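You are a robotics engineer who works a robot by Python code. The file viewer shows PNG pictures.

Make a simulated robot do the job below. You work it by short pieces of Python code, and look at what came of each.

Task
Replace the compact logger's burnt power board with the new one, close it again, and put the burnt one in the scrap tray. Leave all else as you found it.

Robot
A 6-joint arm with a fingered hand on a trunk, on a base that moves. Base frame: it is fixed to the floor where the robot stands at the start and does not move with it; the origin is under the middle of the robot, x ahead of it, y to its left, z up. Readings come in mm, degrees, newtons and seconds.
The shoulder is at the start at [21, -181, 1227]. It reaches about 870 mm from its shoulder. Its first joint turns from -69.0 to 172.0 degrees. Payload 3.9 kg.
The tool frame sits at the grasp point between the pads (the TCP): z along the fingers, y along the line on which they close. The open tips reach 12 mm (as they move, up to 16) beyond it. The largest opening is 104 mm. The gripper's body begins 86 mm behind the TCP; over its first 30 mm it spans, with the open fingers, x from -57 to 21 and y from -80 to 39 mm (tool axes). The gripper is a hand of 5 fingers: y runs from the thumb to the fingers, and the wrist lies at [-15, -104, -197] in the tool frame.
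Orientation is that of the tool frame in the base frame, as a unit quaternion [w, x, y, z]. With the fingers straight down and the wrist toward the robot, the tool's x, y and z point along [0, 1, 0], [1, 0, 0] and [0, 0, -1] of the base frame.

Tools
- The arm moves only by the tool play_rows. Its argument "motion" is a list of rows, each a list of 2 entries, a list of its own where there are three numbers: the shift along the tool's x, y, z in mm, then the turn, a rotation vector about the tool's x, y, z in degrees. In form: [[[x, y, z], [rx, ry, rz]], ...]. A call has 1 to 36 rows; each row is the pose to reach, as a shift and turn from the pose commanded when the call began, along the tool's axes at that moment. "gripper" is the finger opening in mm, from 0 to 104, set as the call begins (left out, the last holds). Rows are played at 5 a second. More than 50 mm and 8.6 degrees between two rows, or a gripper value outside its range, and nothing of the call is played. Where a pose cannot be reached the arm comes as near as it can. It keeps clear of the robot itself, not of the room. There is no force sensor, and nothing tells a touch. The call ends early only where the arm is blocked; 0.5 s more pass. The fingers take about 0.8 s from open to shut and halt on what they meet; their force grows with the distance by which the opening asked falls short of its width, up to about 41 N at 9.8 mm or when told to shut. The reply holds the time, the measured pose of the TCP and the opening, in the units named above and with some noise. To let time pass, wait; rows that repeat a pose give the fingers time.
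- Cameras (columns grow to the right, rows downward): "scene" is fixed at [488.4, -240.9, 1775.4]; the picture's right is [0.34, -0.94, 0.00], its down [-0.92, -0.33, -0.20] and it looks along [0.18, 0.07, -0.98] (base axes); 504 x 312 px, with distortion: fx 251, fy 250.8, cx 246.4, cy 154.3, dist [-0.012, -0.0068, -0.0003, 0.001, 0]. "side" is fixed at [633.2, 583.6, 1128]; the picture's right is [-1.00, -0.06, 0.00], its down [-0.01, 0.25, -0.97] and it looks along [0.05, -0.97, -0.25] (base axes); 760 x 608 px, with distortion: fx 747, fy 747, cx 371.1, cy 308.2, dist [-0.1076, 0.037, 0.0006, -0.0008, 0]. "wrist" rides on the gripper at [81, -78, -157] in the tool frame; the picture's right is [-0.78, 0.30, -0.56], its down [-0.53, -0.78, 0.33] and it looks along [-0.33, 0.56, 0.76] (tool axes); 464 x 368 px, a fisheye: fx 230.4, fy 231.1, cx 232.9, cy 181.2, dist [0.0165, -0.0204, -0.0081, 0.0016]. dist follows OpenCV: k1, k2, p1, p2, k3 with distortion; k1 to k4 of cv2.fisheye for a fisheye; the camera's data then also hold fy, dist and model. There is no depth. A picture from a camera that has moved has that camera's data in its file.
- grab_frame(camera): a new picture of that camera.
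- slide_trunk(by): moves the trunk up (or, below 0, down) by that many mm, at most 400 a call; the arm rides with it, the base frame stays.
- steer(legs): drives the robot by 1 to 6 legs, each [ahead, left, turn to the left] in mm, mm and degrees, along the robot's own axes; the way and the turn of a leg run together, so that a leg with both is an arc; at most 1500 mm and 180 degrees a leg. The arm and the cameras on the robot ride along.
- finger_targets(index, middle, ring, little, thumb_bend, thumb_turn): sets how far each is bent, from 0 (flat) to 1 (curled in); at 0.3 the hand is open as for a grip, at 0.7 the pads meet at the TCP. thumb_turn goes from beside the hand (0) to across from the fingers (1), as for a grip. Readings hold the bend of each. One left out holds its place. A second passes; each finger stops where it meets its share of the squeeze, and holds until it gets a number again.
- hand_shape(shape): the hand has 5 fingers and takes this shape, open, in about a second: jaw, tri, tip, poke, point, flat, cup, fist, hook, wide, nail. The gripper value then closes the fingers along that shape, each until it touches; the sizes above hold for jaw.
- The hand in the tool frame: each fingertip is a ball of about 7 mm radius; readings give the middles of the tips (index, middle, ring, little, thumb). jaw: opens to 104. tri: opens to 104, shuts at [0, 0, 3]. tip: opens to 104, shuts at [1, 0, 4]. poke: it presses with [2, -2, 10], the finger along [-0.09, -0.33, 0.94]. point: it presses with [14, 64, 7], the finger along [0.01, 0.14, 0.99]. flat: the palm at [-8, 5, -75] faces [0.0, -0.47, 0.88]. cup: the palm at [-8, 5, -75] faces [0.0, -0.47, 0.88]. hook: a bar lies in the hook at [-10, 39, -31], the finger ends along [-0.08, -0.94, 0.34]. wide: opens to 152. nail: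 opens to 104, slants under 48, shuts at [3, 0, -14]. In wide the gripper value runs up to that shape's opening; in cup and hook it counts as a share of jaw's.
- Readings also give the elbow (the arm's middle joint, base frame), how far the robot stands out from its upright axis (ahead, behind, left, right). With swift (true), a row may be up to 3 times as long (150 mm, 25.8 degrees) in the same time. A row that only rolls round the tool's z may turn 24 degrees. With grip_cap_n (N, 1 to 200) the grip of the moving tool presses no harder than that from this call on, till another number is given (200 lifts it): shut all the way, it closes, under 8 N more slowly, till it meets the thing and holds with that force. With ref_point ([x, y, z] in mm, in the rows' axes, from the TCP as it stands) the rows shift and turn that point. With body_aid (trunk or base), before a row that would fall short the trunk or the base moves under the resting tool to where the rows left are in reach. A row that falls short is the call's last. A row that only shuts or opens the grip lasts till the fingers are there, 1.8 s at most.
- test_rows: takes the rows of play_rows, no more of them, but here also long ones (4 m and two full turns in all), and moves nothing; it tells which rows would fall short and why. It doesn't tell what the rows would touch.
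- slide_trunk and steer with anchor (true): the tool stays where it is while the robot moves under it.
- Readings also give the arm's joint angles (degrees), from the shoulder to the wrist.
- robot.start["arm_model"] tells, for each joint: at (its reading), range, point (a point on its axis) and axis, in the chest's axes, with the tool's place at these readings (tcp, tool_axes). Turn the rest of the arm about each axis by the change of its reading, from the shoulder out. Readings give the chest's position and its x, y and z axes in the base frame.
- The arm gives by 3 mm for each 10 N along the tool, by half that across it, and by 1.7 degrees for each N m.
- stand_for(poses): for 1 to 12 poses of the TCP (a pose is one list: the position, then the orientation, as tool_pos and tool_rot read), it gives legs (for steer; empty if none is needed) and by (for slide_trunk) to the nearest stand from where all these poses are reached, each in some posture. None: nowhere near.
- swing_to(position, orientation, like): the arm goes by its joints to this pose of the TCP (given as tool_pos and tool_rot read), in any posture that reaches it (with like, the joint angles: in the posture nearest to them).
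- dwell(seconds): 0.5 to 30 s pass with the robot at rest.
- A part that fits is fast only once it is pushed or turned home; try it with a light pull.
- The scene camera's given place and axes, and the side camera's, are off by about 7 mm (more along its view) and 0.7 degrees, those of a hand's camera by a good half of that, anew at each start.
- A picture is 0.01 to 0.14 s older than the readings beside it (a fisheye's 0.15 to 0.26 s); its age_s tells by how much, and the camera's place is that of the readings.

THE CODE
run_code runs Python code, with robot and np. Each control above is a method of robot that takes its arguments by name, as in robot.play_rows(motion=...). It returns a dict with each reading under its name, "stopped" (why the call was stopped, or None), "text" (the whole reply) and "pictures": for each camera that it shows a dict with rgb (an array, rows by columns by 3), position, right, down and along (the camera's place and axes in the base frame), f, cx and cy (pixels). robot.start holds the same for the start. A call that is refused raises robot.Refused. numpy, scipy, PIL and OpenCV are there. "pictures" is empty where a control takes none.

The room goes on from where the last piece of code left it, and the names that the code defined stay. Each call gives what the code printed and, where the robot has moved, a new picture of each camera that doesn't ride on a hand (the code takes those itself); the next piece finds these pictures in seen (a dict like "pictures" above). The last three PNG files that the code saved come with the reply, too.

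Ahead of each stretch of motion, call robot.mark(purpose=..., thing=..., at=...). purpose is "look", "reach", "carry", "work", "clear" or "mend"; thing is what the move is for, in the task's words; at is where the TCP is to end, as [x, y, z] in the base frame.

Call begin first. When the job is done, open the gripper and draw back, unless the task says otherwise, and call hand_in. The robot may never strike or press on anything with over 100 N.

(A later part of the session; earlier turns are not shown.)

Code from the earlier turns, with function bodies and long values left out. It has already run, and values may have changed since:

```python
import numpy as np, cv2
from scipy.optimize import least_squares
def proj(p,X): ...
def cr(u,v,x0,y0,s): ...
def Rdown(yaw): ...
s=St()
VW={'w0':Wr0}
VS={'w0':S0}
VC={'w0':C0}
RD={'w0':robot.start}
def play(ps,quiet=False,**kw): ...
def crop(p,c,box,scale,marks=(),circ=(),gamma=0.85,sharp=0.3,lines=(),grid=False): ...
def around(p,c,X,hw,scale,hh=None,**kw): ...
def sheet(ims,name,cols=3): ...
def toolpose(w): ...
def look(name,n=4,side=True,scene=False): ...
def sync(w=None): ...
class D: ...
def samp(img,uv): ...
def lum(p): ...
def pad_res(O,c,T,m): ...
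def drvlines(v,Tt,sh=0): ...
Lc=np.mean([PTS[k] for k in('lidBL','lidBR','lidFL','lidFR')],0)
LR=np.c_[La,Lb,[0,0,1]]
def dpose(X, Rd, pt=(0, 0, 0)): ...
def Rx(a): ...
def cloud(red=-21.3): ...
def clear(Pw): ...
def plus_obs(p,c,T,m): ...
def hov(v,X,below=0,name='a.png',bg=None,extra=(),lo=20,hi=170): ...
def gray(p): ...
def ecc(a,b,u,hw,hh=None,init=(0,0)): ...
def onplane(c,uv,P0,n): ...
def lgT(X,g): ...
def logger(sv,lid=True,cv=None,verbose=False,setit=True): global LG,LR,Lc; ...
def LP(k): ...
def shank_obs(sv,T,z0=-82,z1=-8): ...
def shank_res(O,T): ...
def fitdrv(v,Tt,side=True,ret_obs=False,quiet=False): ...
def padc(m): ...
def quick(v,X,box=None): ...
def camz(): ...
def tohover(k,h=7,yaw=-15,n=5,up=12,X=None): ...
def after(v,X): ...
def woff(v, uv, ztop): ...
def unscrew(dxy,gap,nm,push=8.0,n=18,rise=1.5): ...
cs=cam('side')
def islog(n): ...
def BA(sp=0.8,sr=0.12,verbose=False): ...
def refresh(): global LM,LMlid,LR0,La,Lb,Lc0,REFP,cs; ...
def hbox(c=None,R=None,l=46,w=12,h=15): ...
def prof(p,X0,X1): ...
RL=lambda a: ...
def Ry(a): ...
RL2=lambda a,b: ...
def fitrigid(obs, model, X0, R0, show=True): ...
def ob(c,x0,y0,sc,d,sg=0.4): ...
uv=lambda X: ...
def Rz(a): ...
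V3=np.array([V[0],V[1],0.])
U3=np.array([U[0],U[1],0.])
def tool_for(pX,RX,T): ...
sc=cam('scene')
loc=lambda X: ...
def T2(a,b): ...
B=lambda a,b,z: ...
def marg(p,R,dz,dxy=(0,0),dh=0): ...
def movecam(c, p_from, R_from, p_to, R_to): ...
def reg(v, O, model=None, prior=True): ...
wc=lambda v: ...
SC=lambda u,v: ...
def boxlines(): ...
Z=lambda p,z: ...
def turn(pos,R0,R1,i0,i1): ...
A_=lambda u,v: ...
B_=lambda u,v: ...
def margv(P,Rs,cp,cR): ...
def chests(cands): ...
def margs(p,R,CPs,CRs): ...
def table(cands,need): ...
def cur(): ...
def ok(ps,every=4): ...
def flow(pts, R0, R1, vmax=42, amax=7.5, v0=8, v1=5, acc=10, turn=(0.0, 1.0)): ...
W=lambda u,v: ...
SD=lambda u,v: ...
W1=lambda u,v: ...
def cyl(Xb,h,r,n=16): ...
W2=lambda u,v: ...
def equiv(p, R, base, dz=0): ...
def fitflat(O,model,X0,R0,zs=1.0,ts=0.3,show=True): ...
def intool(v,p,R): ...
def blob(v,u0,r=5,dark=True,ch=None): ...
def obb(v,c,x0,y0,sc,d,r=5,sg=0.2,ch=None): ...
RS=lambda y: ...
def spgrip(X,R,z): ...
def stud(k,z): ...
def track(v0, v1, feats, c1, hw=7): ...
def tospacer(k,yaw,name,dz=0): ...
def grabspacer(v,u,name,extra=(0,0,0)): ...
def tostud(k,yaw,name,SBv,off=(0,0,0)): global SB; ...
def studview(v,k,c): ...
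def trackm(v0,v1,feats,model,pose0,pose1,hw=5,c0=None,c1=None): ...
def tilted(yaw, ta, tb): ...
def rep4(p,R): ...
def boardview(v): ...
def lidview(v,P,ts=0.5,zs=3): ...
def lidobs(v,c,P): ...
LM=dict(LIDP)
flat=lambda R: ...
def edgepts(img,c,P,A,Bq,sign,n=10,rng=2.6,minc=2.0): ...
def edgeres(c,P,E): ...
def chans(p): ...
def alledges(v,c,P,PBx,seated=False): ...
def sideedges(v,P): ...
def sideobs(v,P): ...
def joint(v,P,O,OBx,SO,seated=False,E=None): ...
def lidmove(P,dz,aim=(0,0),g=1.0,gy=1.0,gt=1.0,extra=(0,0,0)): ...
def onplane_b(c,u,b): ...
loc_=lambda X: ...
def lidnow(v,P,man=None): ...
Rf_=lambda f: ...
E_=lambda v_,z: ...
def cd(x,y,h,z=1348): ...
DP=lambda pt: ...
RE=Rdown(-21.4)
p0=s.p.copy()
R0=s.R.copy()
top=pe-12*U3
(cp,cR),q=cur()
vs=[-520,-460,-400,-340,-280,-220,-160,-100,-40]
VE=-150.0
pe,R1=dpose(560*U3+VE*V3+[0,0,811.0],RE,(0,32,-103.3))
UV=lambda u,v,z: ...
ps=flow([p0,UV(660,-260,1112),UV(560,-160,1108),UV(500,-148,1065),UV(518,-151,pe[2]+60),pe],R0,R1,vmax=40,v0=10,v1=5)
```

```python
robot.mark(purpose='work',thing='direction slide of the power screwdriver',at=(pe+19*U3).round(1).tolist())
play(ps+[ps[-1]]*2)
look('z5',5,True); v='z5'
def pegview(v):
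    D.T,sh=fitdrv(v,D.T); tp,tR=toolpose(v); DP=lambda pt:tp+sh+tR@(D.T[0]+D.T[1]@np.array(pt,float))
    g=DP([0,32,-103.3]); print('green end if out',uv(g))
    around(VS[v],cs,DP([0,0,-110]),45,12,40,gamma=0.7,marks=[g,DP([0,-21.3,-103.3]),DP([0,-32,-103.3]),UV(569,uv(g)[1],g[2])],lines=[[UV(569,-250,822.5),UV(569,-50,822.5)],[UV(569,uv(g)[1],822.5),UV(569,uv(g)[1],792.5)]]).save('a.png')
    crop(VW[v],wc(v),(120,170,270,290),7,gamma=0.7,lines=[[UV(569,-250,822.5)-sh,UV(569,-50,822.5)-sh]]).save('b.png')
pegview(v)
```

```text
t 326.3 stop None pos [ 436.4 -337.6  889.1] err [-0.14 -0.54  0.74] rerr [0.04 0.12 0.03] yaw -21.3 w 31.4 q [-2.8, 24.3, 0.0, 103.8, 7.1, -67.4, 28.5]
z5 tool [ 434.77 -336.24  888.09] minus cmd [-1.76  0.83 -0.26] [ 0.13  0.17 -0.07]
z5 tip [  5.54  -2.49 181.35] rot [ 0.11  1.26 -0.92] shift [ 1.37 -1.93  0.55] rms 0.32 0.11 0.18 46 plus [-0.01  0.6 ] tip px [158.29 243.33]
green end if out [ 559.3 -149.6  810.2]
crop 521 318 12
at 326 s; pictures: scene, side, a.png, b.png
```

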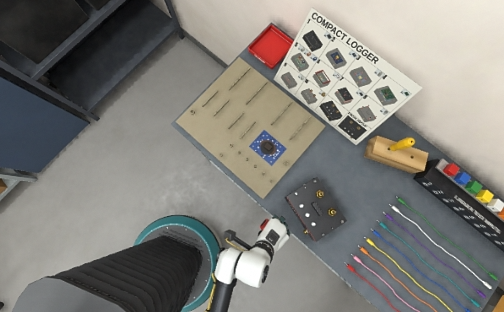

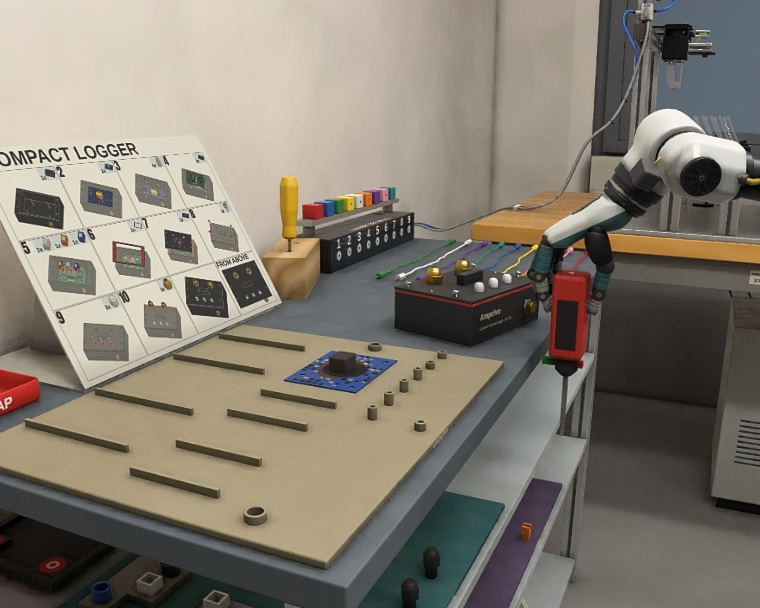

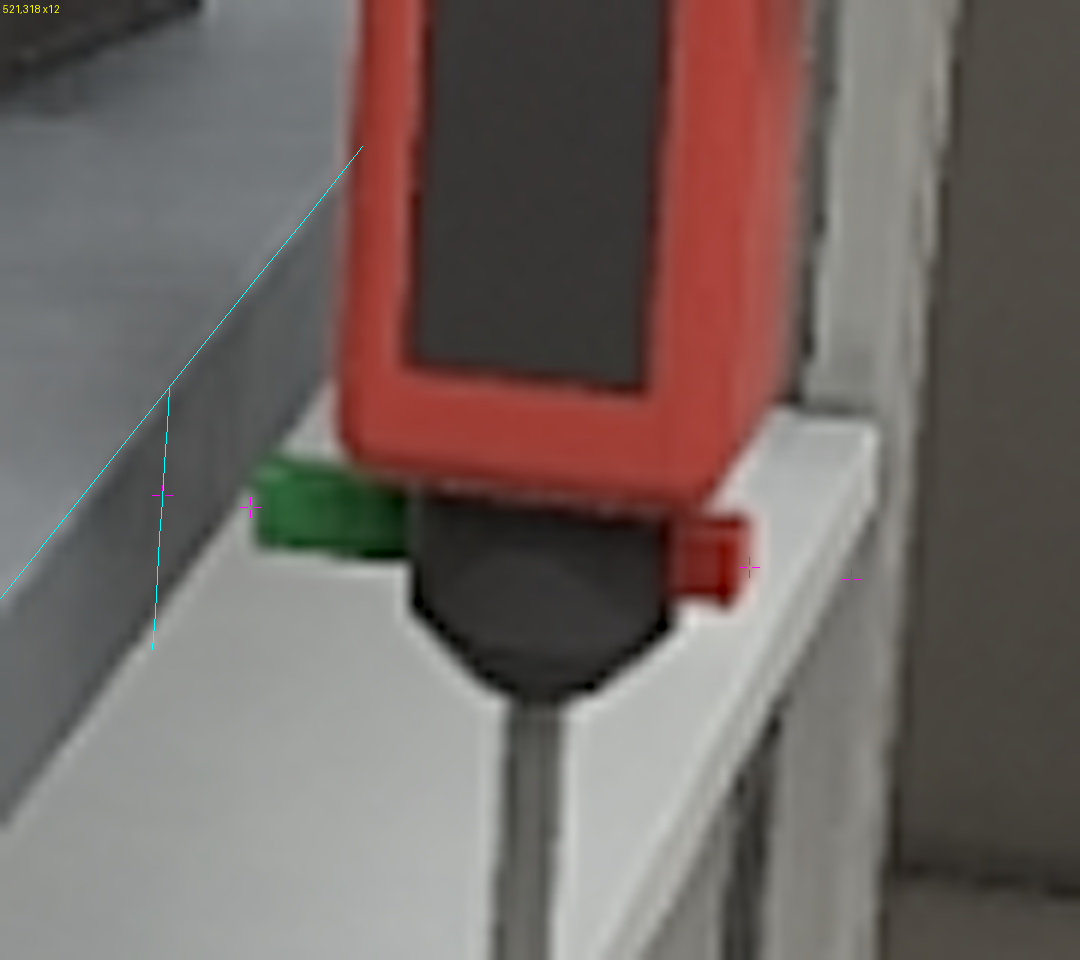

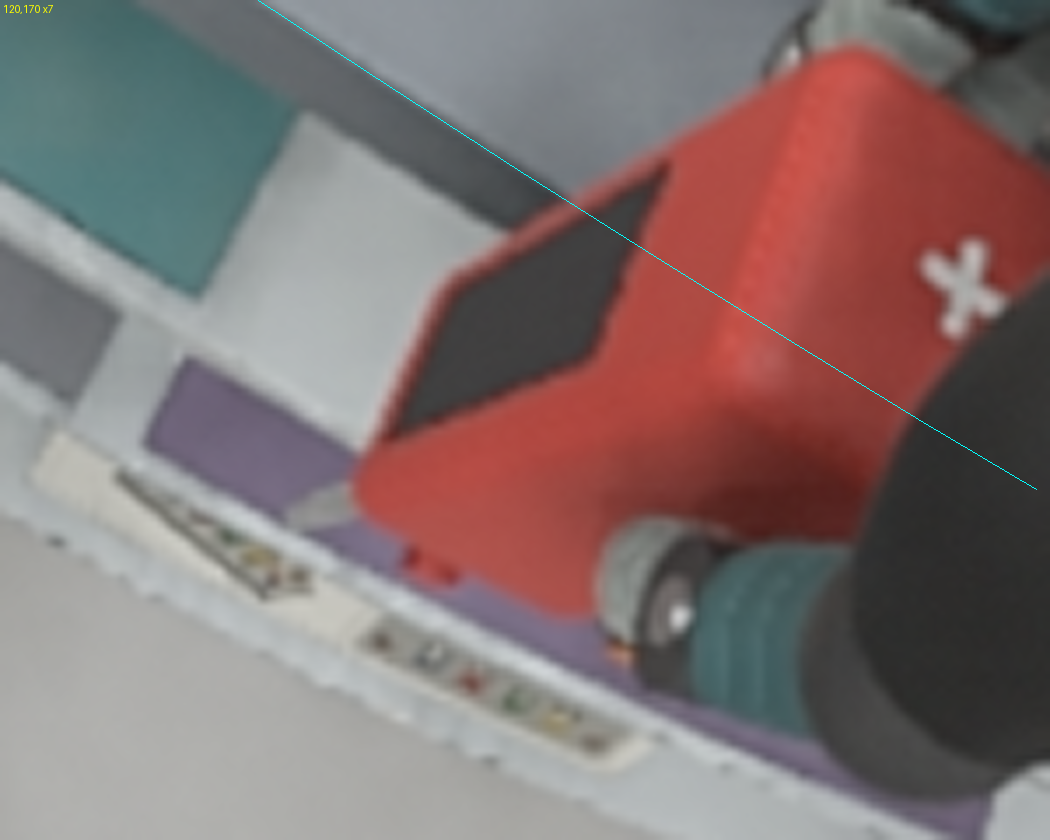

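```python
R=s.R.copy(); p0=s.p.copy()+[0,0,2.5]
play([(p0+d*U3,R) for d in (6,11,15,19,21.5,21.5,21.5)])
look('z6',4,True); pegview('z6')
```

```text
t 327.8 stop None pos [ 456.2 -344.7  889.6] err [-0.31  0.32 -1.26] rerr [ 0.13  0.18 -0.03] yaw -21.4 w 31.4 q [1.4, 23.9, 0.0, 99.6, 7.8, -67.3, 26.6]
z6 tool [ 456.24 -343.93  889.49] minus cmd [-0.27  1.09 -1.37] [0.14 0.14 0.04]
z6 tip [  3.25  -3.64 180.65] rot [ 0.17  0.53 -0.07] shift [ 1.43 -0.65  0.34] rms 0.30 0.11 0.09 52 plus [0.01 0.58] tip px [159.45 244.68]
green end if out [ 580.6 -149.   812.1]
crop 505 314 12
at 328 s; pictures: scene, side, a.png, b.png
```

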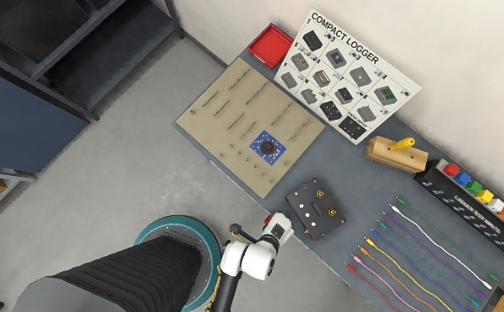

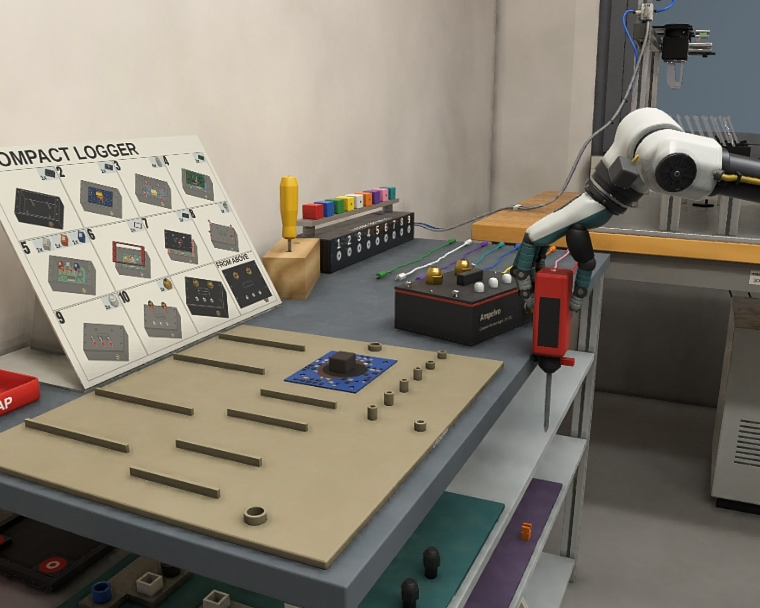

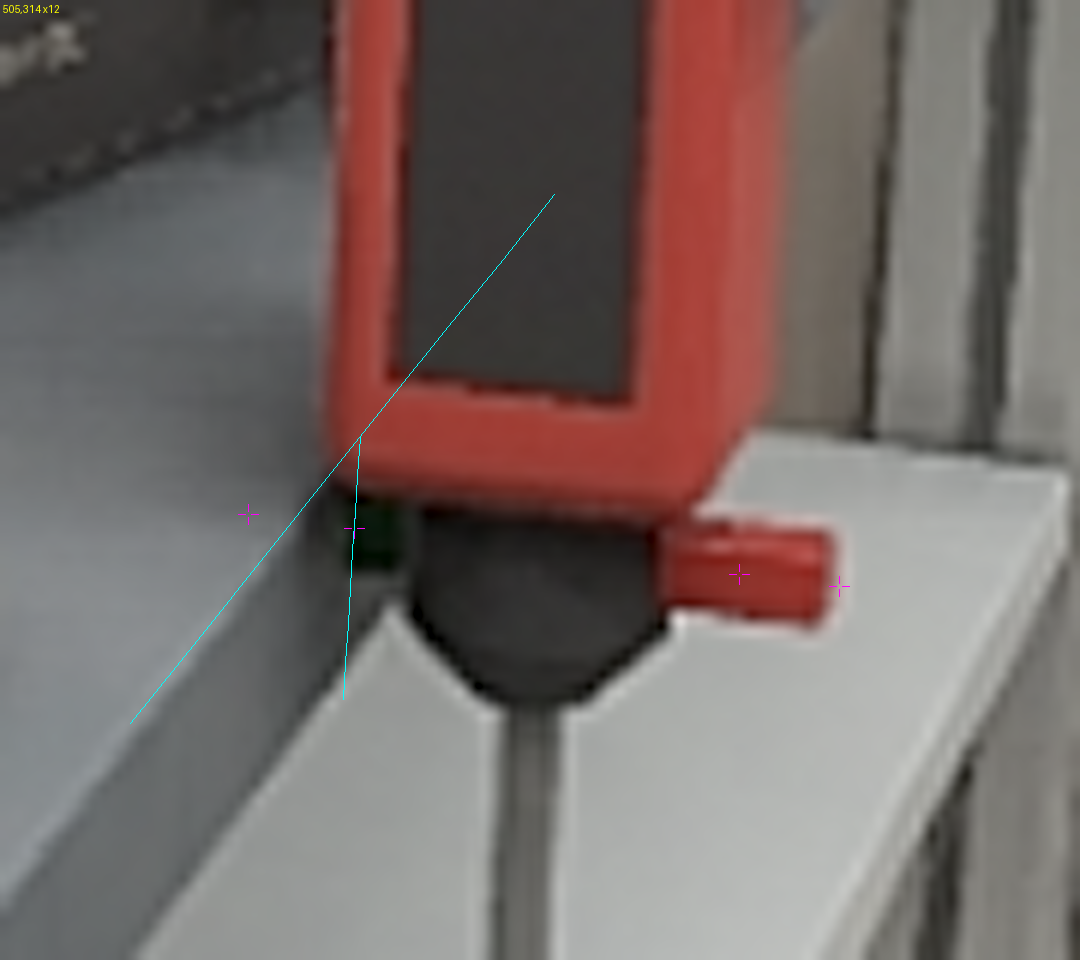

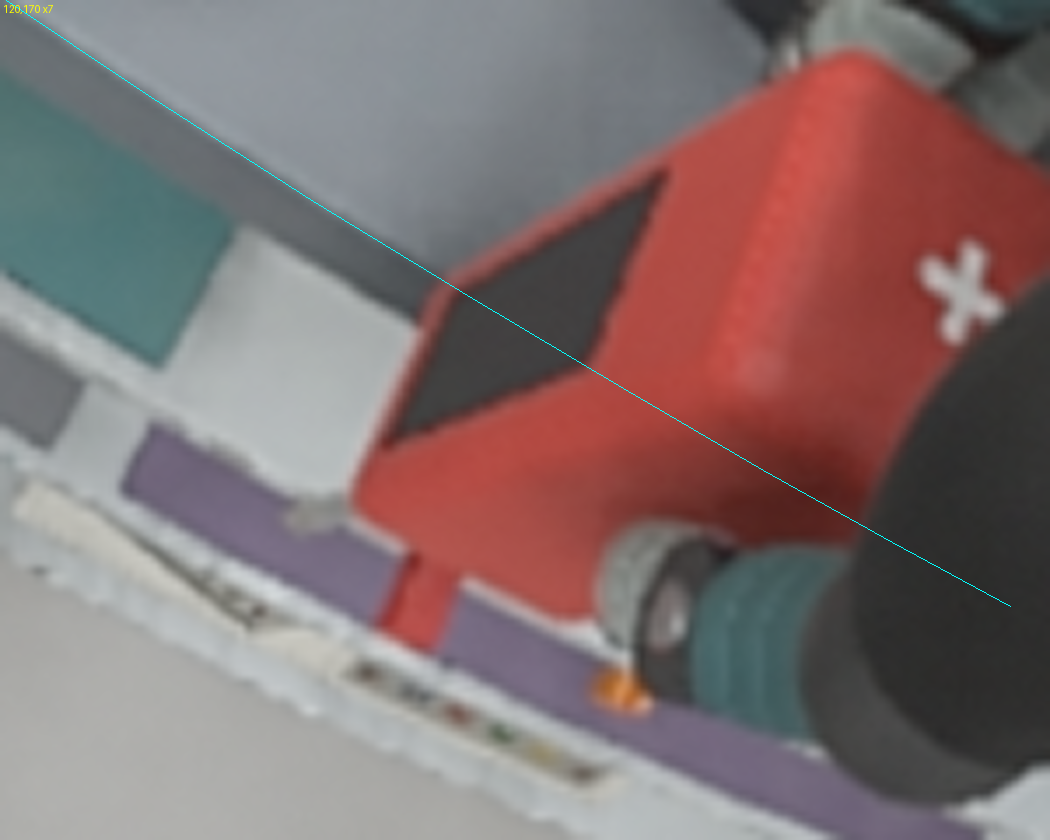

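```python
LMlidmodel=LM
Lc1,LR1=Lc.copy(),LR.copy(); S1=VS['z1']; C1=VC['z1']; LG1=np.zeros(3)
SCR={k:LP('scr'+k).copy() for k in ['FL','BL','BR','FR']}; print({k:loc(x).round(1).tolist() for k,x in SCR.items()})
def lg2(X,g): return Lc1+Rz(g[2])@(np.array(X)-Lc1)+[g[0],g[1],0]
def logger(sv,cv=None,**kw):
    global LG1
    a,b=gray(S1),gray(sv); O=[]
    for x,hw,hh in [((36,-40.6,7),5,5),((0,-40.6,7),5,5),((-36,-40.6,7),5,5),((36,36,9),7,6),((90,65,-6),5,6),((90,-65,-5),7,4),((-90,-65,-6),4,6),((-48,-73,-31),7,7),((60,-65,-22),10,6),((90,-65,-60),7,5),((90,65,-58),5,5)]:
        X=Lc1+LR1@np.array(x,float); u=proj(cs,X)[0]; d,cc=ecc(a,b,u,hw,hh,proj(cs,lg2(X,LG1))[0]-u)
        if cc>0.92: O.append((cs,X,u+d,0.1))
    if cv is not None:
        a,b=gray(C1),gray(cv)
        for x,hw in [((36,-40.6,12),4),((0,-40.6,12),4),((-36,-40.6,12),4),((36,36,20),4),((-36,36,20),4),((90,65,0),4),((90,-65,-20),5),((-90,-65,-20),5),((-90,65,0),4)]:
            X=Lc1+LR1@np.array(x,float); u=proj(sc,X)[0]; d,cc=ecc(a,b,u,hw,hw,proj(sc,lg2(X,LG1))[0]-u)
            if cc>0.93: O.append((sc,X,u+d,0.1))
    r=least_squares(lambda g:np.concatenate([(proj(c,lg2(X,g))[0]-u)/sg for c,X,u,sg in O]),LG1,loss='cauchy'); LG1=r.x
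    print('logger moved',r.x.round(2),'sd',np.sqrt(np.diag(np.linalg.inv(r.jac.T@r.jac))).round(2),'n',len(O))
HEAD=lambda k,up=4.2:lg2(SCR[k],LG1)+[0,0,up]
logger(VS['z4'])
D.T=(np.array([3.5,-1.8,180.6]),D.T[1]@Rx(-0.35))
p0=s.p.copy(); R0=s.R.copy(); pe,R1=dpose(HEAD('FL')+[0,0,8],Rdown(-15))
pb=p0-8*U3
ps=[(p0-4*U3,R0)]+flow([p0-4*U3,p0-26*U3+[0,0,20],Z(p0-25*U3,1110),Z(p0+20*U3,1125),Z(pe-25*U3,1115),pe+[0,0,18],pe],R0,R1,vmax=40,v0=10,v1=4,turn=(0.3,0.9))
for p,R in ps:
    t=p+R@D.T[0]; g=p+R@(D.T[0]+D.T[1]@[0,21.3,-103.3]); print('tip',uv(t).round(),'peg',uv(g).round(),'box',loc(t)[:2].round())
good=ok(ps+[(pe-[0,0,22],R1)])
```

```text
{'FL': [81.8, -32.0, 3.6], 'BL': [82.3, 47.9, 3.6], 'BR': [-80.1, 48.1, 3.6], 'FR': [-80.4, -32.3, 3.5]}
logger moved [-0.09  0.33 -0.11] sd [0.07 0.24 0.07] n 11
tip [ 545. -150.  710.] peg [ 566. -150.  814.] box [  41. -159.]
tip [ 539. -150.  723.] peg [ 560. -150.  826.] box [  39. -165.]
tip [ 535. -150.  747.] peg [ 557. -150.  850.] box [  38. -169.]
tip [ 534. -150.  780.] peg [ 556. -150.  883.] box [  38. -170.]
tip [ 538. -150.  818.] peg [ 559. -150.  921.] box [  39. -166.]
tip [ 547. -150.  856.] peg [ 568. -149.  959.] box [  42. -158.]
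tip [ 564. -149.  890.] peg [ 585. -148.  993.] box [  47. -141.]
tip [ 592. -149.  915.] peg [ 613. -147. 1019.] box [  55. -115.]
tip [ 623. -148.  925.] peg [ 644. -145. 1028.] box [ 65. -85.]
tip [ 649. -147.  922.] peg [ 670. -144. 1026.] box [ 73. -60.]
tip [ 668. -146.  915.] peg [ 689. -144. 1018.] box [ 79. -43.]
tip [ 677. -146.  906.] peg [ 698. -144. 1009.] box [ 82. -34.]
tip [ 679. -146.  899.] peg [ 700. -144. 1002.] box [ 82. -32.]
min margin 20 end q [ 35.  27.  84.  18. -83.  10.] max dq 9.0 every row is in reach
at 328 s; pictures: scene, side
```

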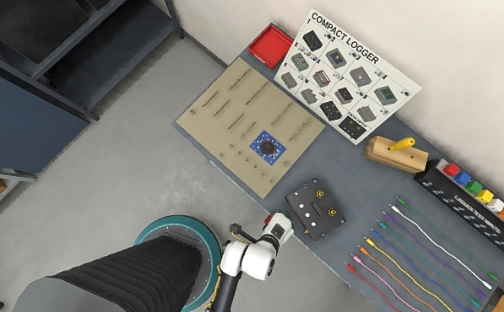

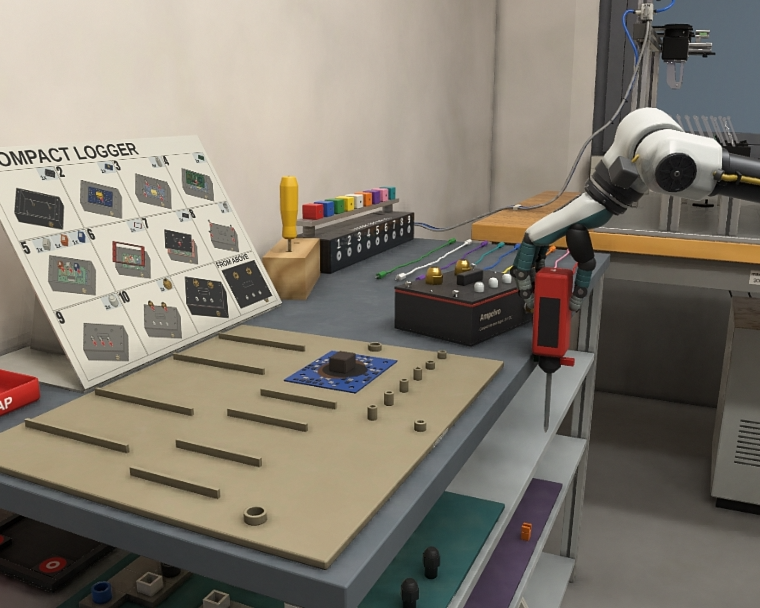

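```python
robot.mark(purpose='carry',thing='power screwdriver to lid screw, front left',at=pe.round(1).tolist())
play(ps+[ps[-1]]*2)
look('a1',6,True); v='a1'
hov(v,HEAD('FL'),bg=VS['z1']); print(D.box)
sheet([crop(VW[k],None,(135,215,195,275),12,gamma=0.8) for k in ['h17','a1']],'b.png',2)
```

```text
t 331.6 stop None pos [ 576.6 -388.5 1078.7] err [-1.7   0.71 -0.9 ] rerr [-0.18 -0.23 -0.05] yaw -15.1 w 31.4 q [35.8, 27.9, 0.0, 87.0, 18.4, -86.8, 10.4]
a1 tool [ 576.66 -388.3  1078.94] minus cmd [-1.64  0.91 -0.66] [-0.14 -0.14 -0.07]
a1 tip [  0.24  -2.62 180.58] rot [-0.02 -0.4  -0.11] shift [ 1.03 -0.37 -0.01] rms 0.10 0.11 0.22 23 plus [0.02 0.11] tip px [161.49 245.01]
a1 tip [  0.24  -2.62 180.58] rot [-0.02 -0.4  -0.11] shift [ 1.03 -0.37 -0.01] rms 0.10 0.11 0.22 23 plus [0.02 0.11] tip px [161.49 245.01]
tip (side-corrected) [ 574.67 -389.66  898.36] minus target [-1.82 -2.84  7.37]
crop 144 229 22
crop 441 263 16
crop 441 263 16
(np.int64(144), np.int64(229), 22)
at 332 s; pictures: scene, side, a.png, b.png
```

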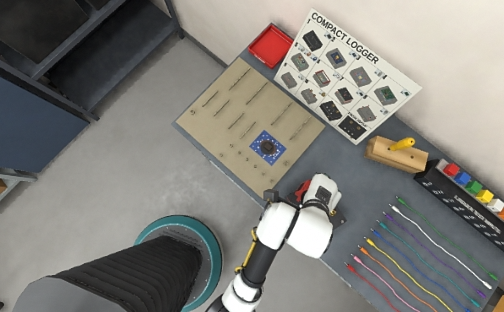

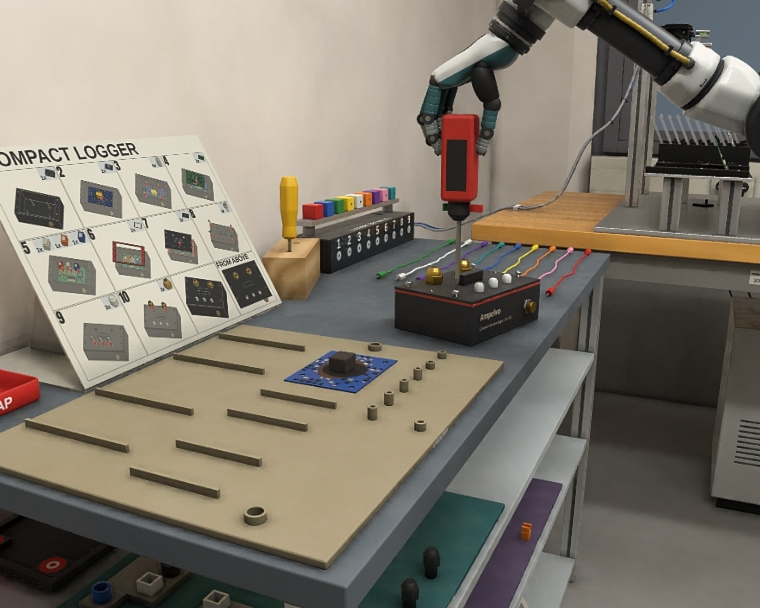

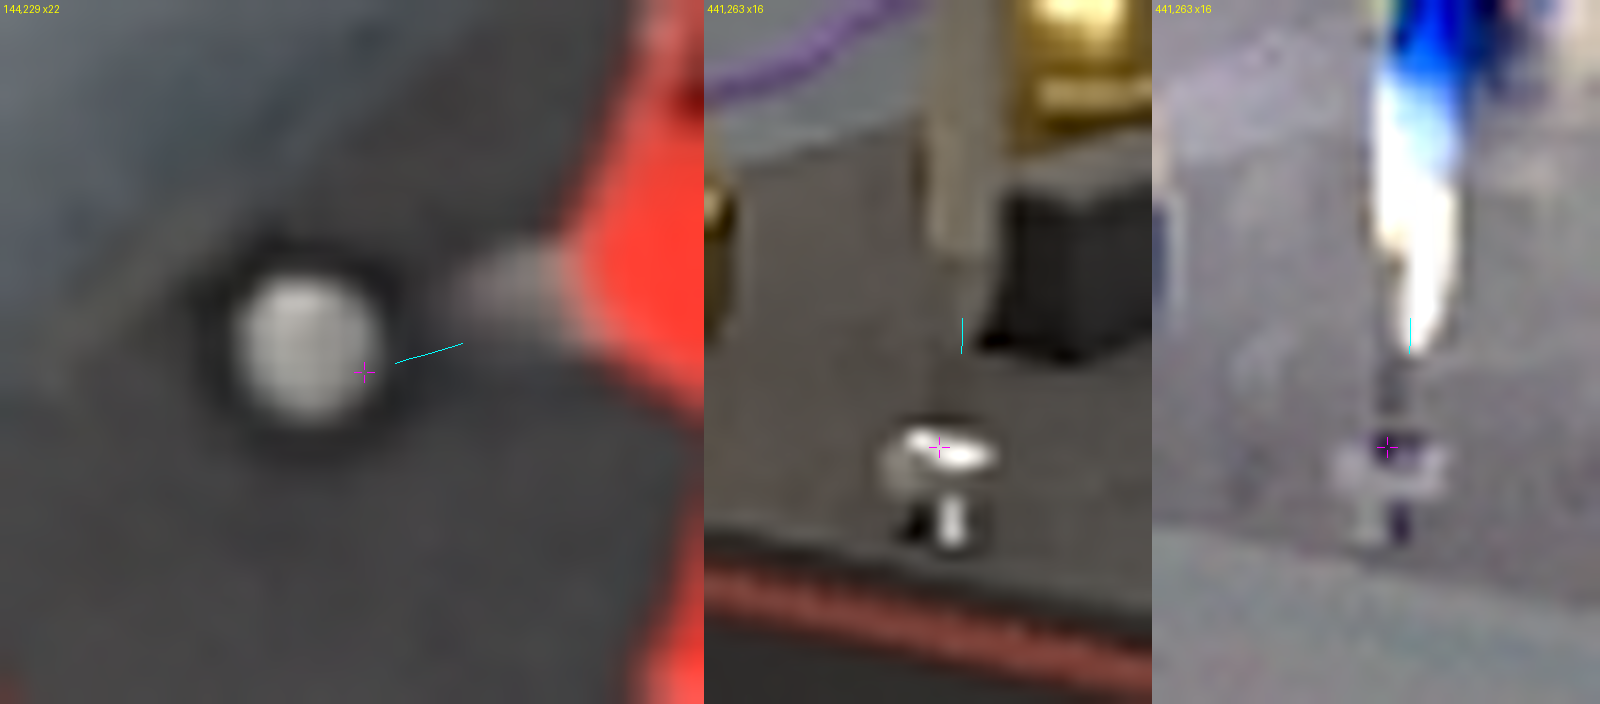

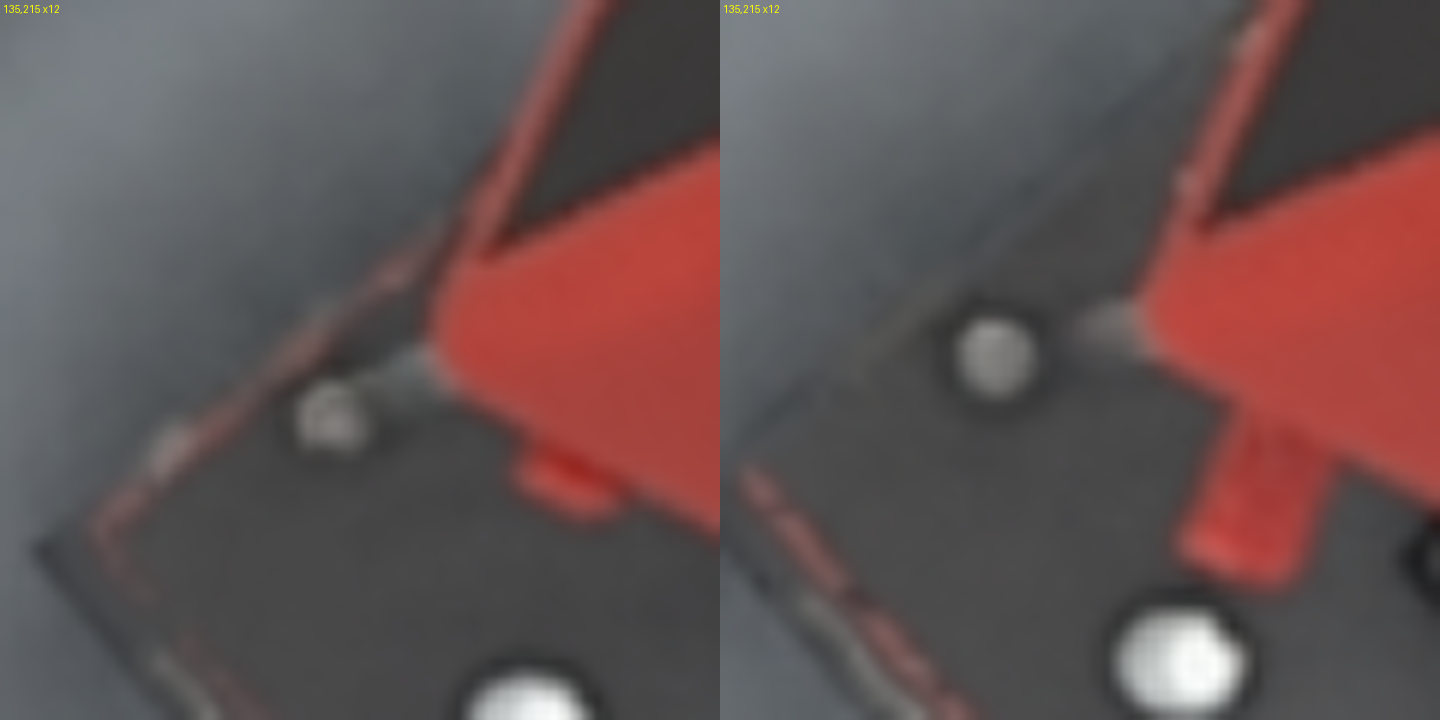

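```python
print(woff('a1',cr(310,350,144,229,22),890.5))
sheet([around(VS[k],cs,HEAD('FL')+[0,0,6],14,14,hh=20,gamma=0.7) for k in ['h17','h18','a1']]+[around(VS[k],cs,HEAD('BR')+[0,0,6],14,14,hh=20,gamma=0.7) for k in ['h2','h3','h4','h5']],'a.png',4)
print([ (k,RD[k]['clock']) for k in ['h1','h2','h3','h4','h5']])
```

```text
[0.71 4.  ]
crop 441 266 14
crop 441 266 14
crop 441 266 14
crop 459 240 14
crop 459 240 14
crop 459 240 14
crop 459 240 14
[('h1', 20.0), ('h2', 21.4), ('h3', 23.4), ('h4', 24.9), ('h5', 26.5)]
at 332 s; pictures: a.png
```

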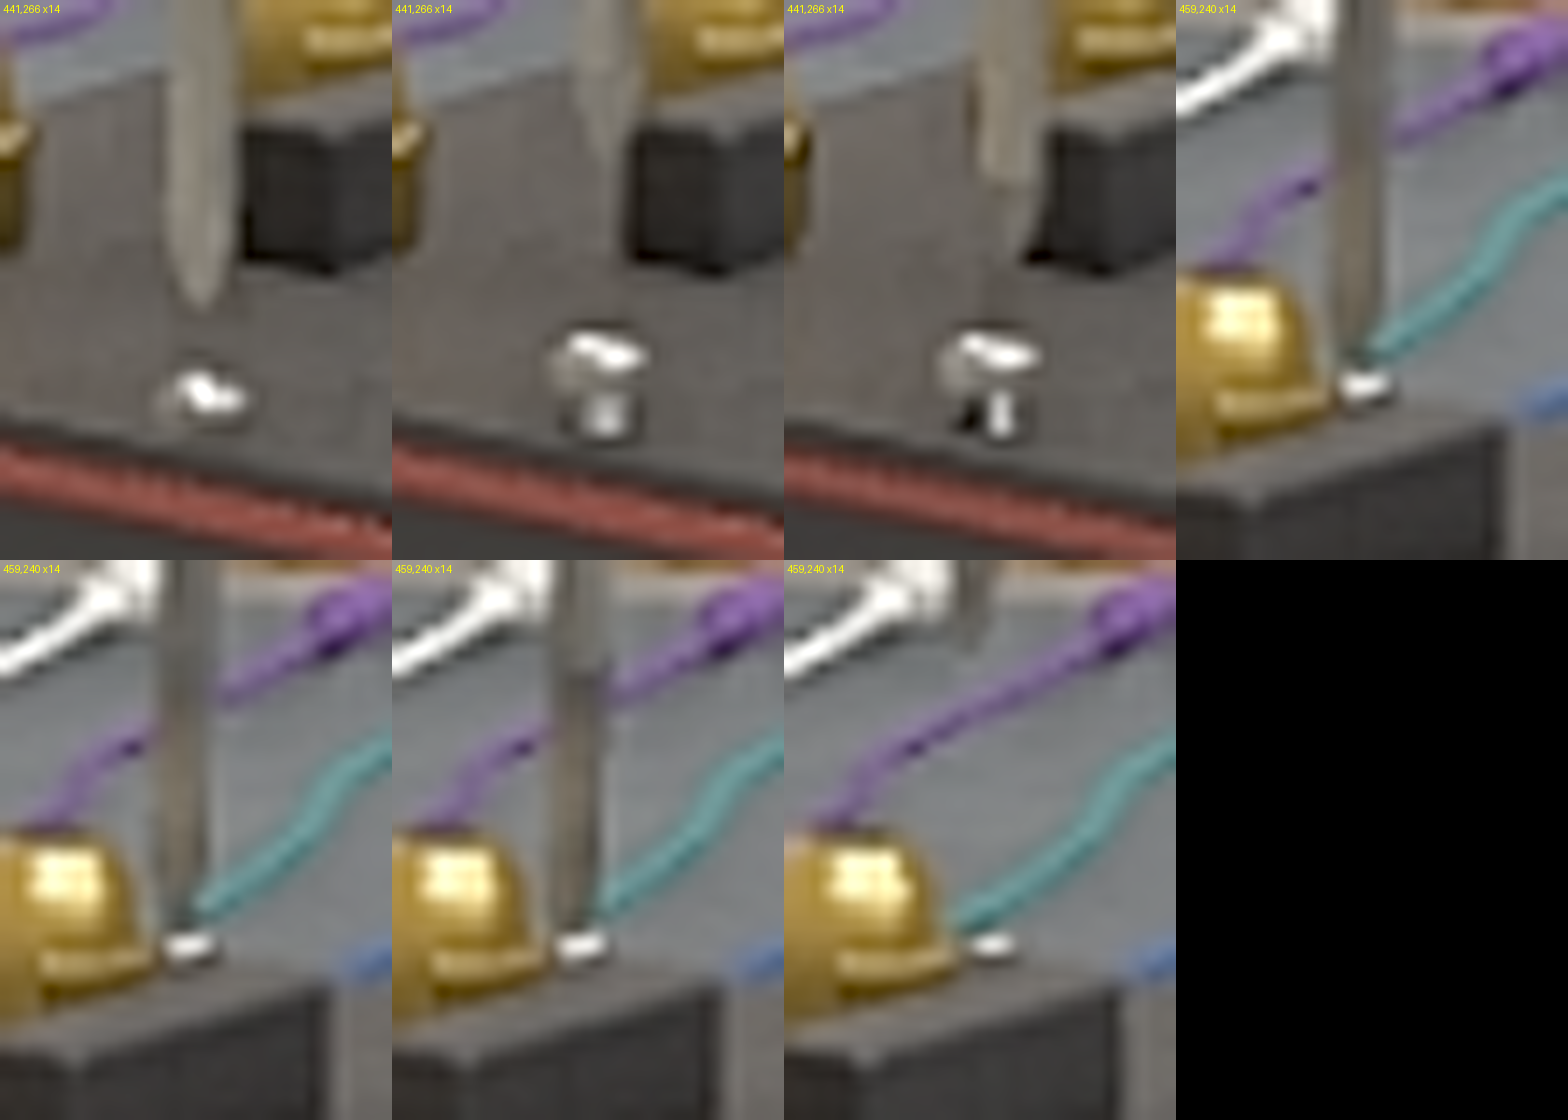

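```python
R=s.R.copy(); pe=s.p+[1.7,3.4,-4.2]
robot.mark(purpose='work',thing='lid screw, front left',at=(pe-[0,0,10]).round(1).tolist())
play([(pe+[0,0,2.5],R),(pe,R),(pe,R),(pe,R)])
look('a2',6,True); v='a2'
hov(v,HEAD('FL'),bg=VS['z1'])
sheet([crop(VW[k],None,(150,170,280,270),4,gamma=0.8) for k in ['h1','h2','h3','h4','h7','h8']],'b.png',3)
```

```text
t 332.4 stop None pos [ 578.6 -384.6 1074.8] err [-1.4   1.21 -0.6 ] rerr [-0.18 -0.23 -0.05] yaw -15.1 w 31.4 q [35.8, 27.0, 0.0, 86.4, 17.5, -86.3, 10.3]
a2 tool [ 578.34 -385.27 1074.71] minus cmd [-1.65  0.54 -0.69] [-0.2  -0.1  -0.19]
a2 tip [  0.15  -2.23 180.58] rot [-0.13 -0.42 -0.27] shift [1.7  0.83 0.75] rms 0.09 0.13 0.16 24 plus [0.06 0.18] tip px [161.64 244.8 ]
a2 tip [  0.15  -2.23 180.58] rot [-0.13 -0.42 -0.27] shift [1.7  0.83 0.75] rms 0.09 0.13 0.16 24 plus [0.06 0.18] tip px [161.64 244.8 ]
tip (side-corrected) [ 577.25 -385.81  894.89] minus target [0.77 1.   3.91]
crop 145 229 22
crop 441 263 16
crop 441 263 16
at 332 s; pictures: scene, side, a.png, b.png
```

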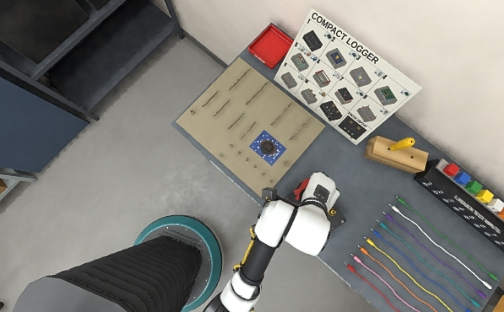

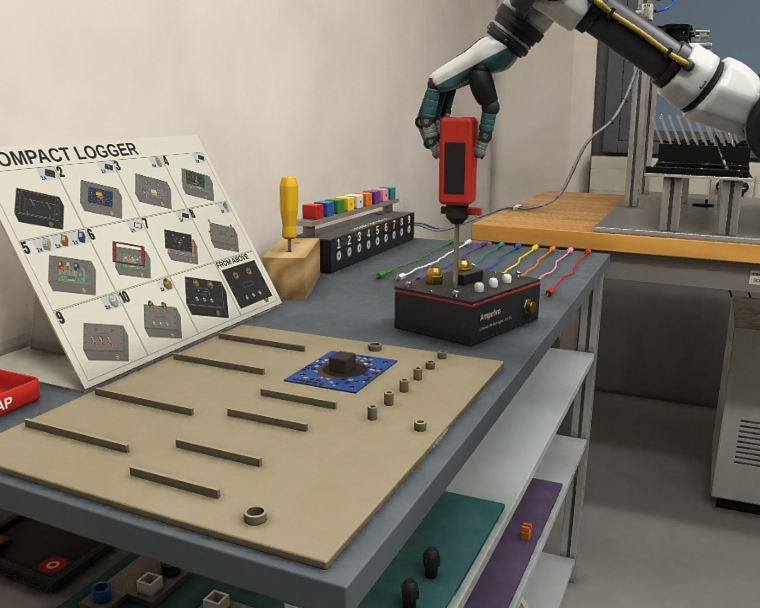

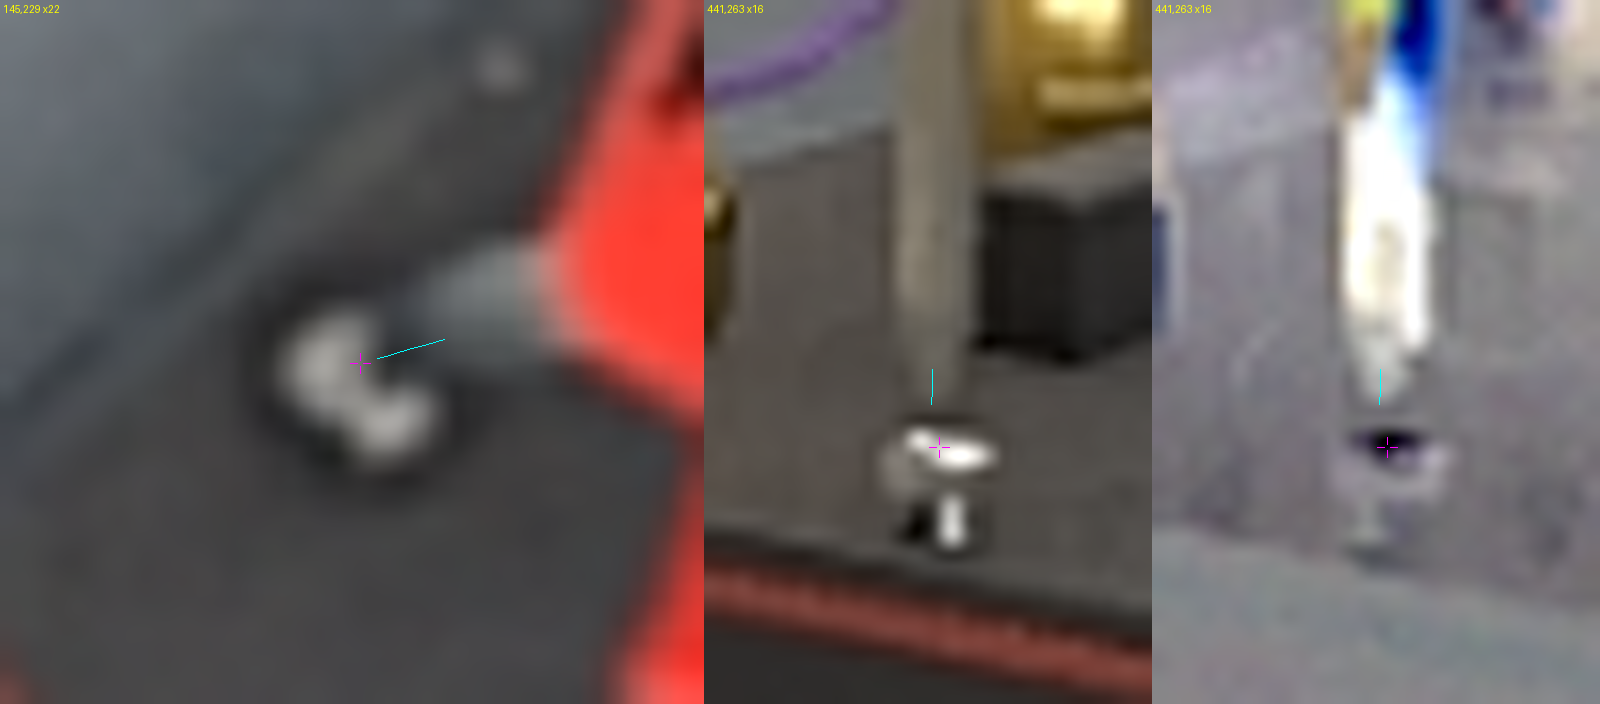

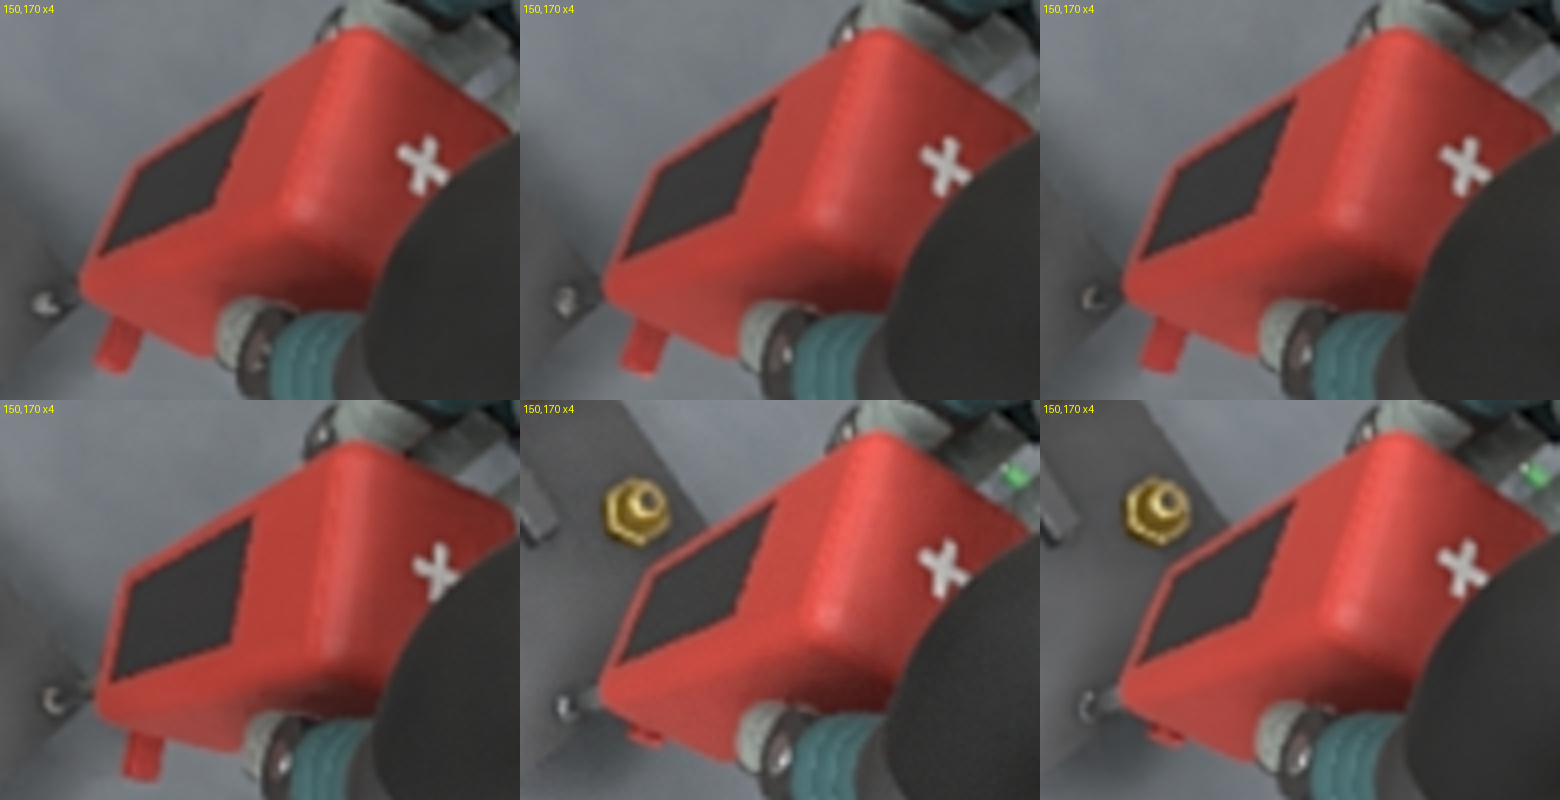

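```python
print(woff('a2',cr(358,388,145,229,22),890.0))
def pegx(w):
    f=w['rgb'].astype(np.float32) if 'f32' not in w else w['f32']; m=(f[256:270,166:198,0]-f[256:270,166:198,1])>45
    return (m*np.arange(166,198)[None]).sum()/max(m.sum(),1)
print([round(pegx(VW[k]),1) for k in ['h1','h2','h3','h4','h5','a1','a2']])
EV={}
def tighten(dxy,gap,nm,ref,push=8.0,n=18,hold=2):
    p0=s.p+np.r_[dxy,0]; d=gap+3.0; R=s.R.copy(); x0=pegx(VW[ref])
    zs=[-gap+2.5,-gap-0.5,-d-2,-d-5.5,-d-push]+[-d-push-4.0*i/n for i in range(1,n+1)]+[-d-push-4.0]*hold
    robot.mark(purpose='work',thing='lid screw, '+nm,at=(p0+[0,0,-d-4.2]).round(0).tolist())
    r=play([(p0+[0,0,z],R) for z in zs]); ev=[]
    for k in range(3):
        w=robot.grab_frame(camera='wrist')['pictures']['wrist']; tw=pegx(w)-x0; ev.append(w); print('twist px',round(tw,1))
        if tw>2.5 or k==2: break
        r=play([(p0+[0,0,zs[-1]-0.5*(k+1)],R)]*4)
    z1=r['tool_pos'][2]; d2=d+4.2
    robot.mark(purpose='clear',thing='lid screw, '+nm,at=(p0+[0,0,27-d2]).round(0).tolist())
    r=play([(p0+[0,0,z],R) for z in (-d2-2,-d2+2.5,-d2+6,-d2+10,-d2+16,-d2+22,-d2+27,-d2+27)])
    print('pressed z',z1,'minus expected seat',z1-(r['tool_pos'][2]-27)); EV[nm]=ev
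    return ev
ev=tighten([-0.8,-0.5],3.7,'front left','a2')
look('a3',5,True); v='a3'; D.T,sh=fitdrv(v,D.T); logger(VS[v])
sheet([around(VS[k],cs,HEAD('FL')+[0,0,6],14,14,hh=20,gamma=0.7) for k in ['h17','a2','a3']],'a.png',3)
sheet([crop(dict(f32=w['rgb'].astype(np.float32)),None,(150,170,280,270),4,gamma=0.8) for w in ev]+[crop(VW[v],None,(150,170,280,270),4,gamma=0.8)],'b.png',4)
```

```text
[-1.56 -0.4 ]
[np.float64(180.6), np.float64(181.2), np.float64(180.4), np.float64(185.1), np.float64(180.0), np.float64(180.5), np.float64(180.4)]
t 337.5 stop None pos [ 577.2 -386.3 1062.1] err [-2.    0.01  5.4 ] rerr [-0.36 -0.37 -0.05] yaw -15.1 w 32.6 q [34.7, 27.0, 0.0, 85.5, 17.5, -84.2, 10.2]
twist px 0.3
t 339.0 stop None pos [ 577.4 -386.3 1062.5] err [-1.8   0.01  6.3 ] rerr [-0.38 -0.53  0.43] yaw -14.6 w 30.9 q [34.6, 27.1, 0.0, 85.6, 17.8, -84.0, 9.9]
twist px 5.2
t 341.3 stop None pos [ 578.8 -385.1 1090.8] err [-0.4   1.21 -0.7 ] rerr [-0.16 -0.07 -0.05] yaw -15.1 w 31.7 q [37.3, 27.4, 0.0, 87.1, 17.9, -88.5, 10.3]
pressed z 1062.5 minus expected seat -1.2999999999999545
a3 tool [ 577.43 -384.8  1090.63] minus cmd [-1.76  1.51 -0.88] [-0.21 -0.09 -0.07]
a3 tip [ -0.71  -1.46 179.38] rot [-0.53 -1.17  0.83] shift [2.17 0.3  0.04] rms 0.12 0.10 0.18 29 plus [ 0.02 -0.08] tip px [162.57 244.54]
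logger moved [-0.04  0.15 -0.26] sd [0.09 0.24 0.08] n 11
crop 441 266 14
crop 441 266 14
crop 441 266 14
at 341 s; pictures: scene, side, a.png, b.png
```

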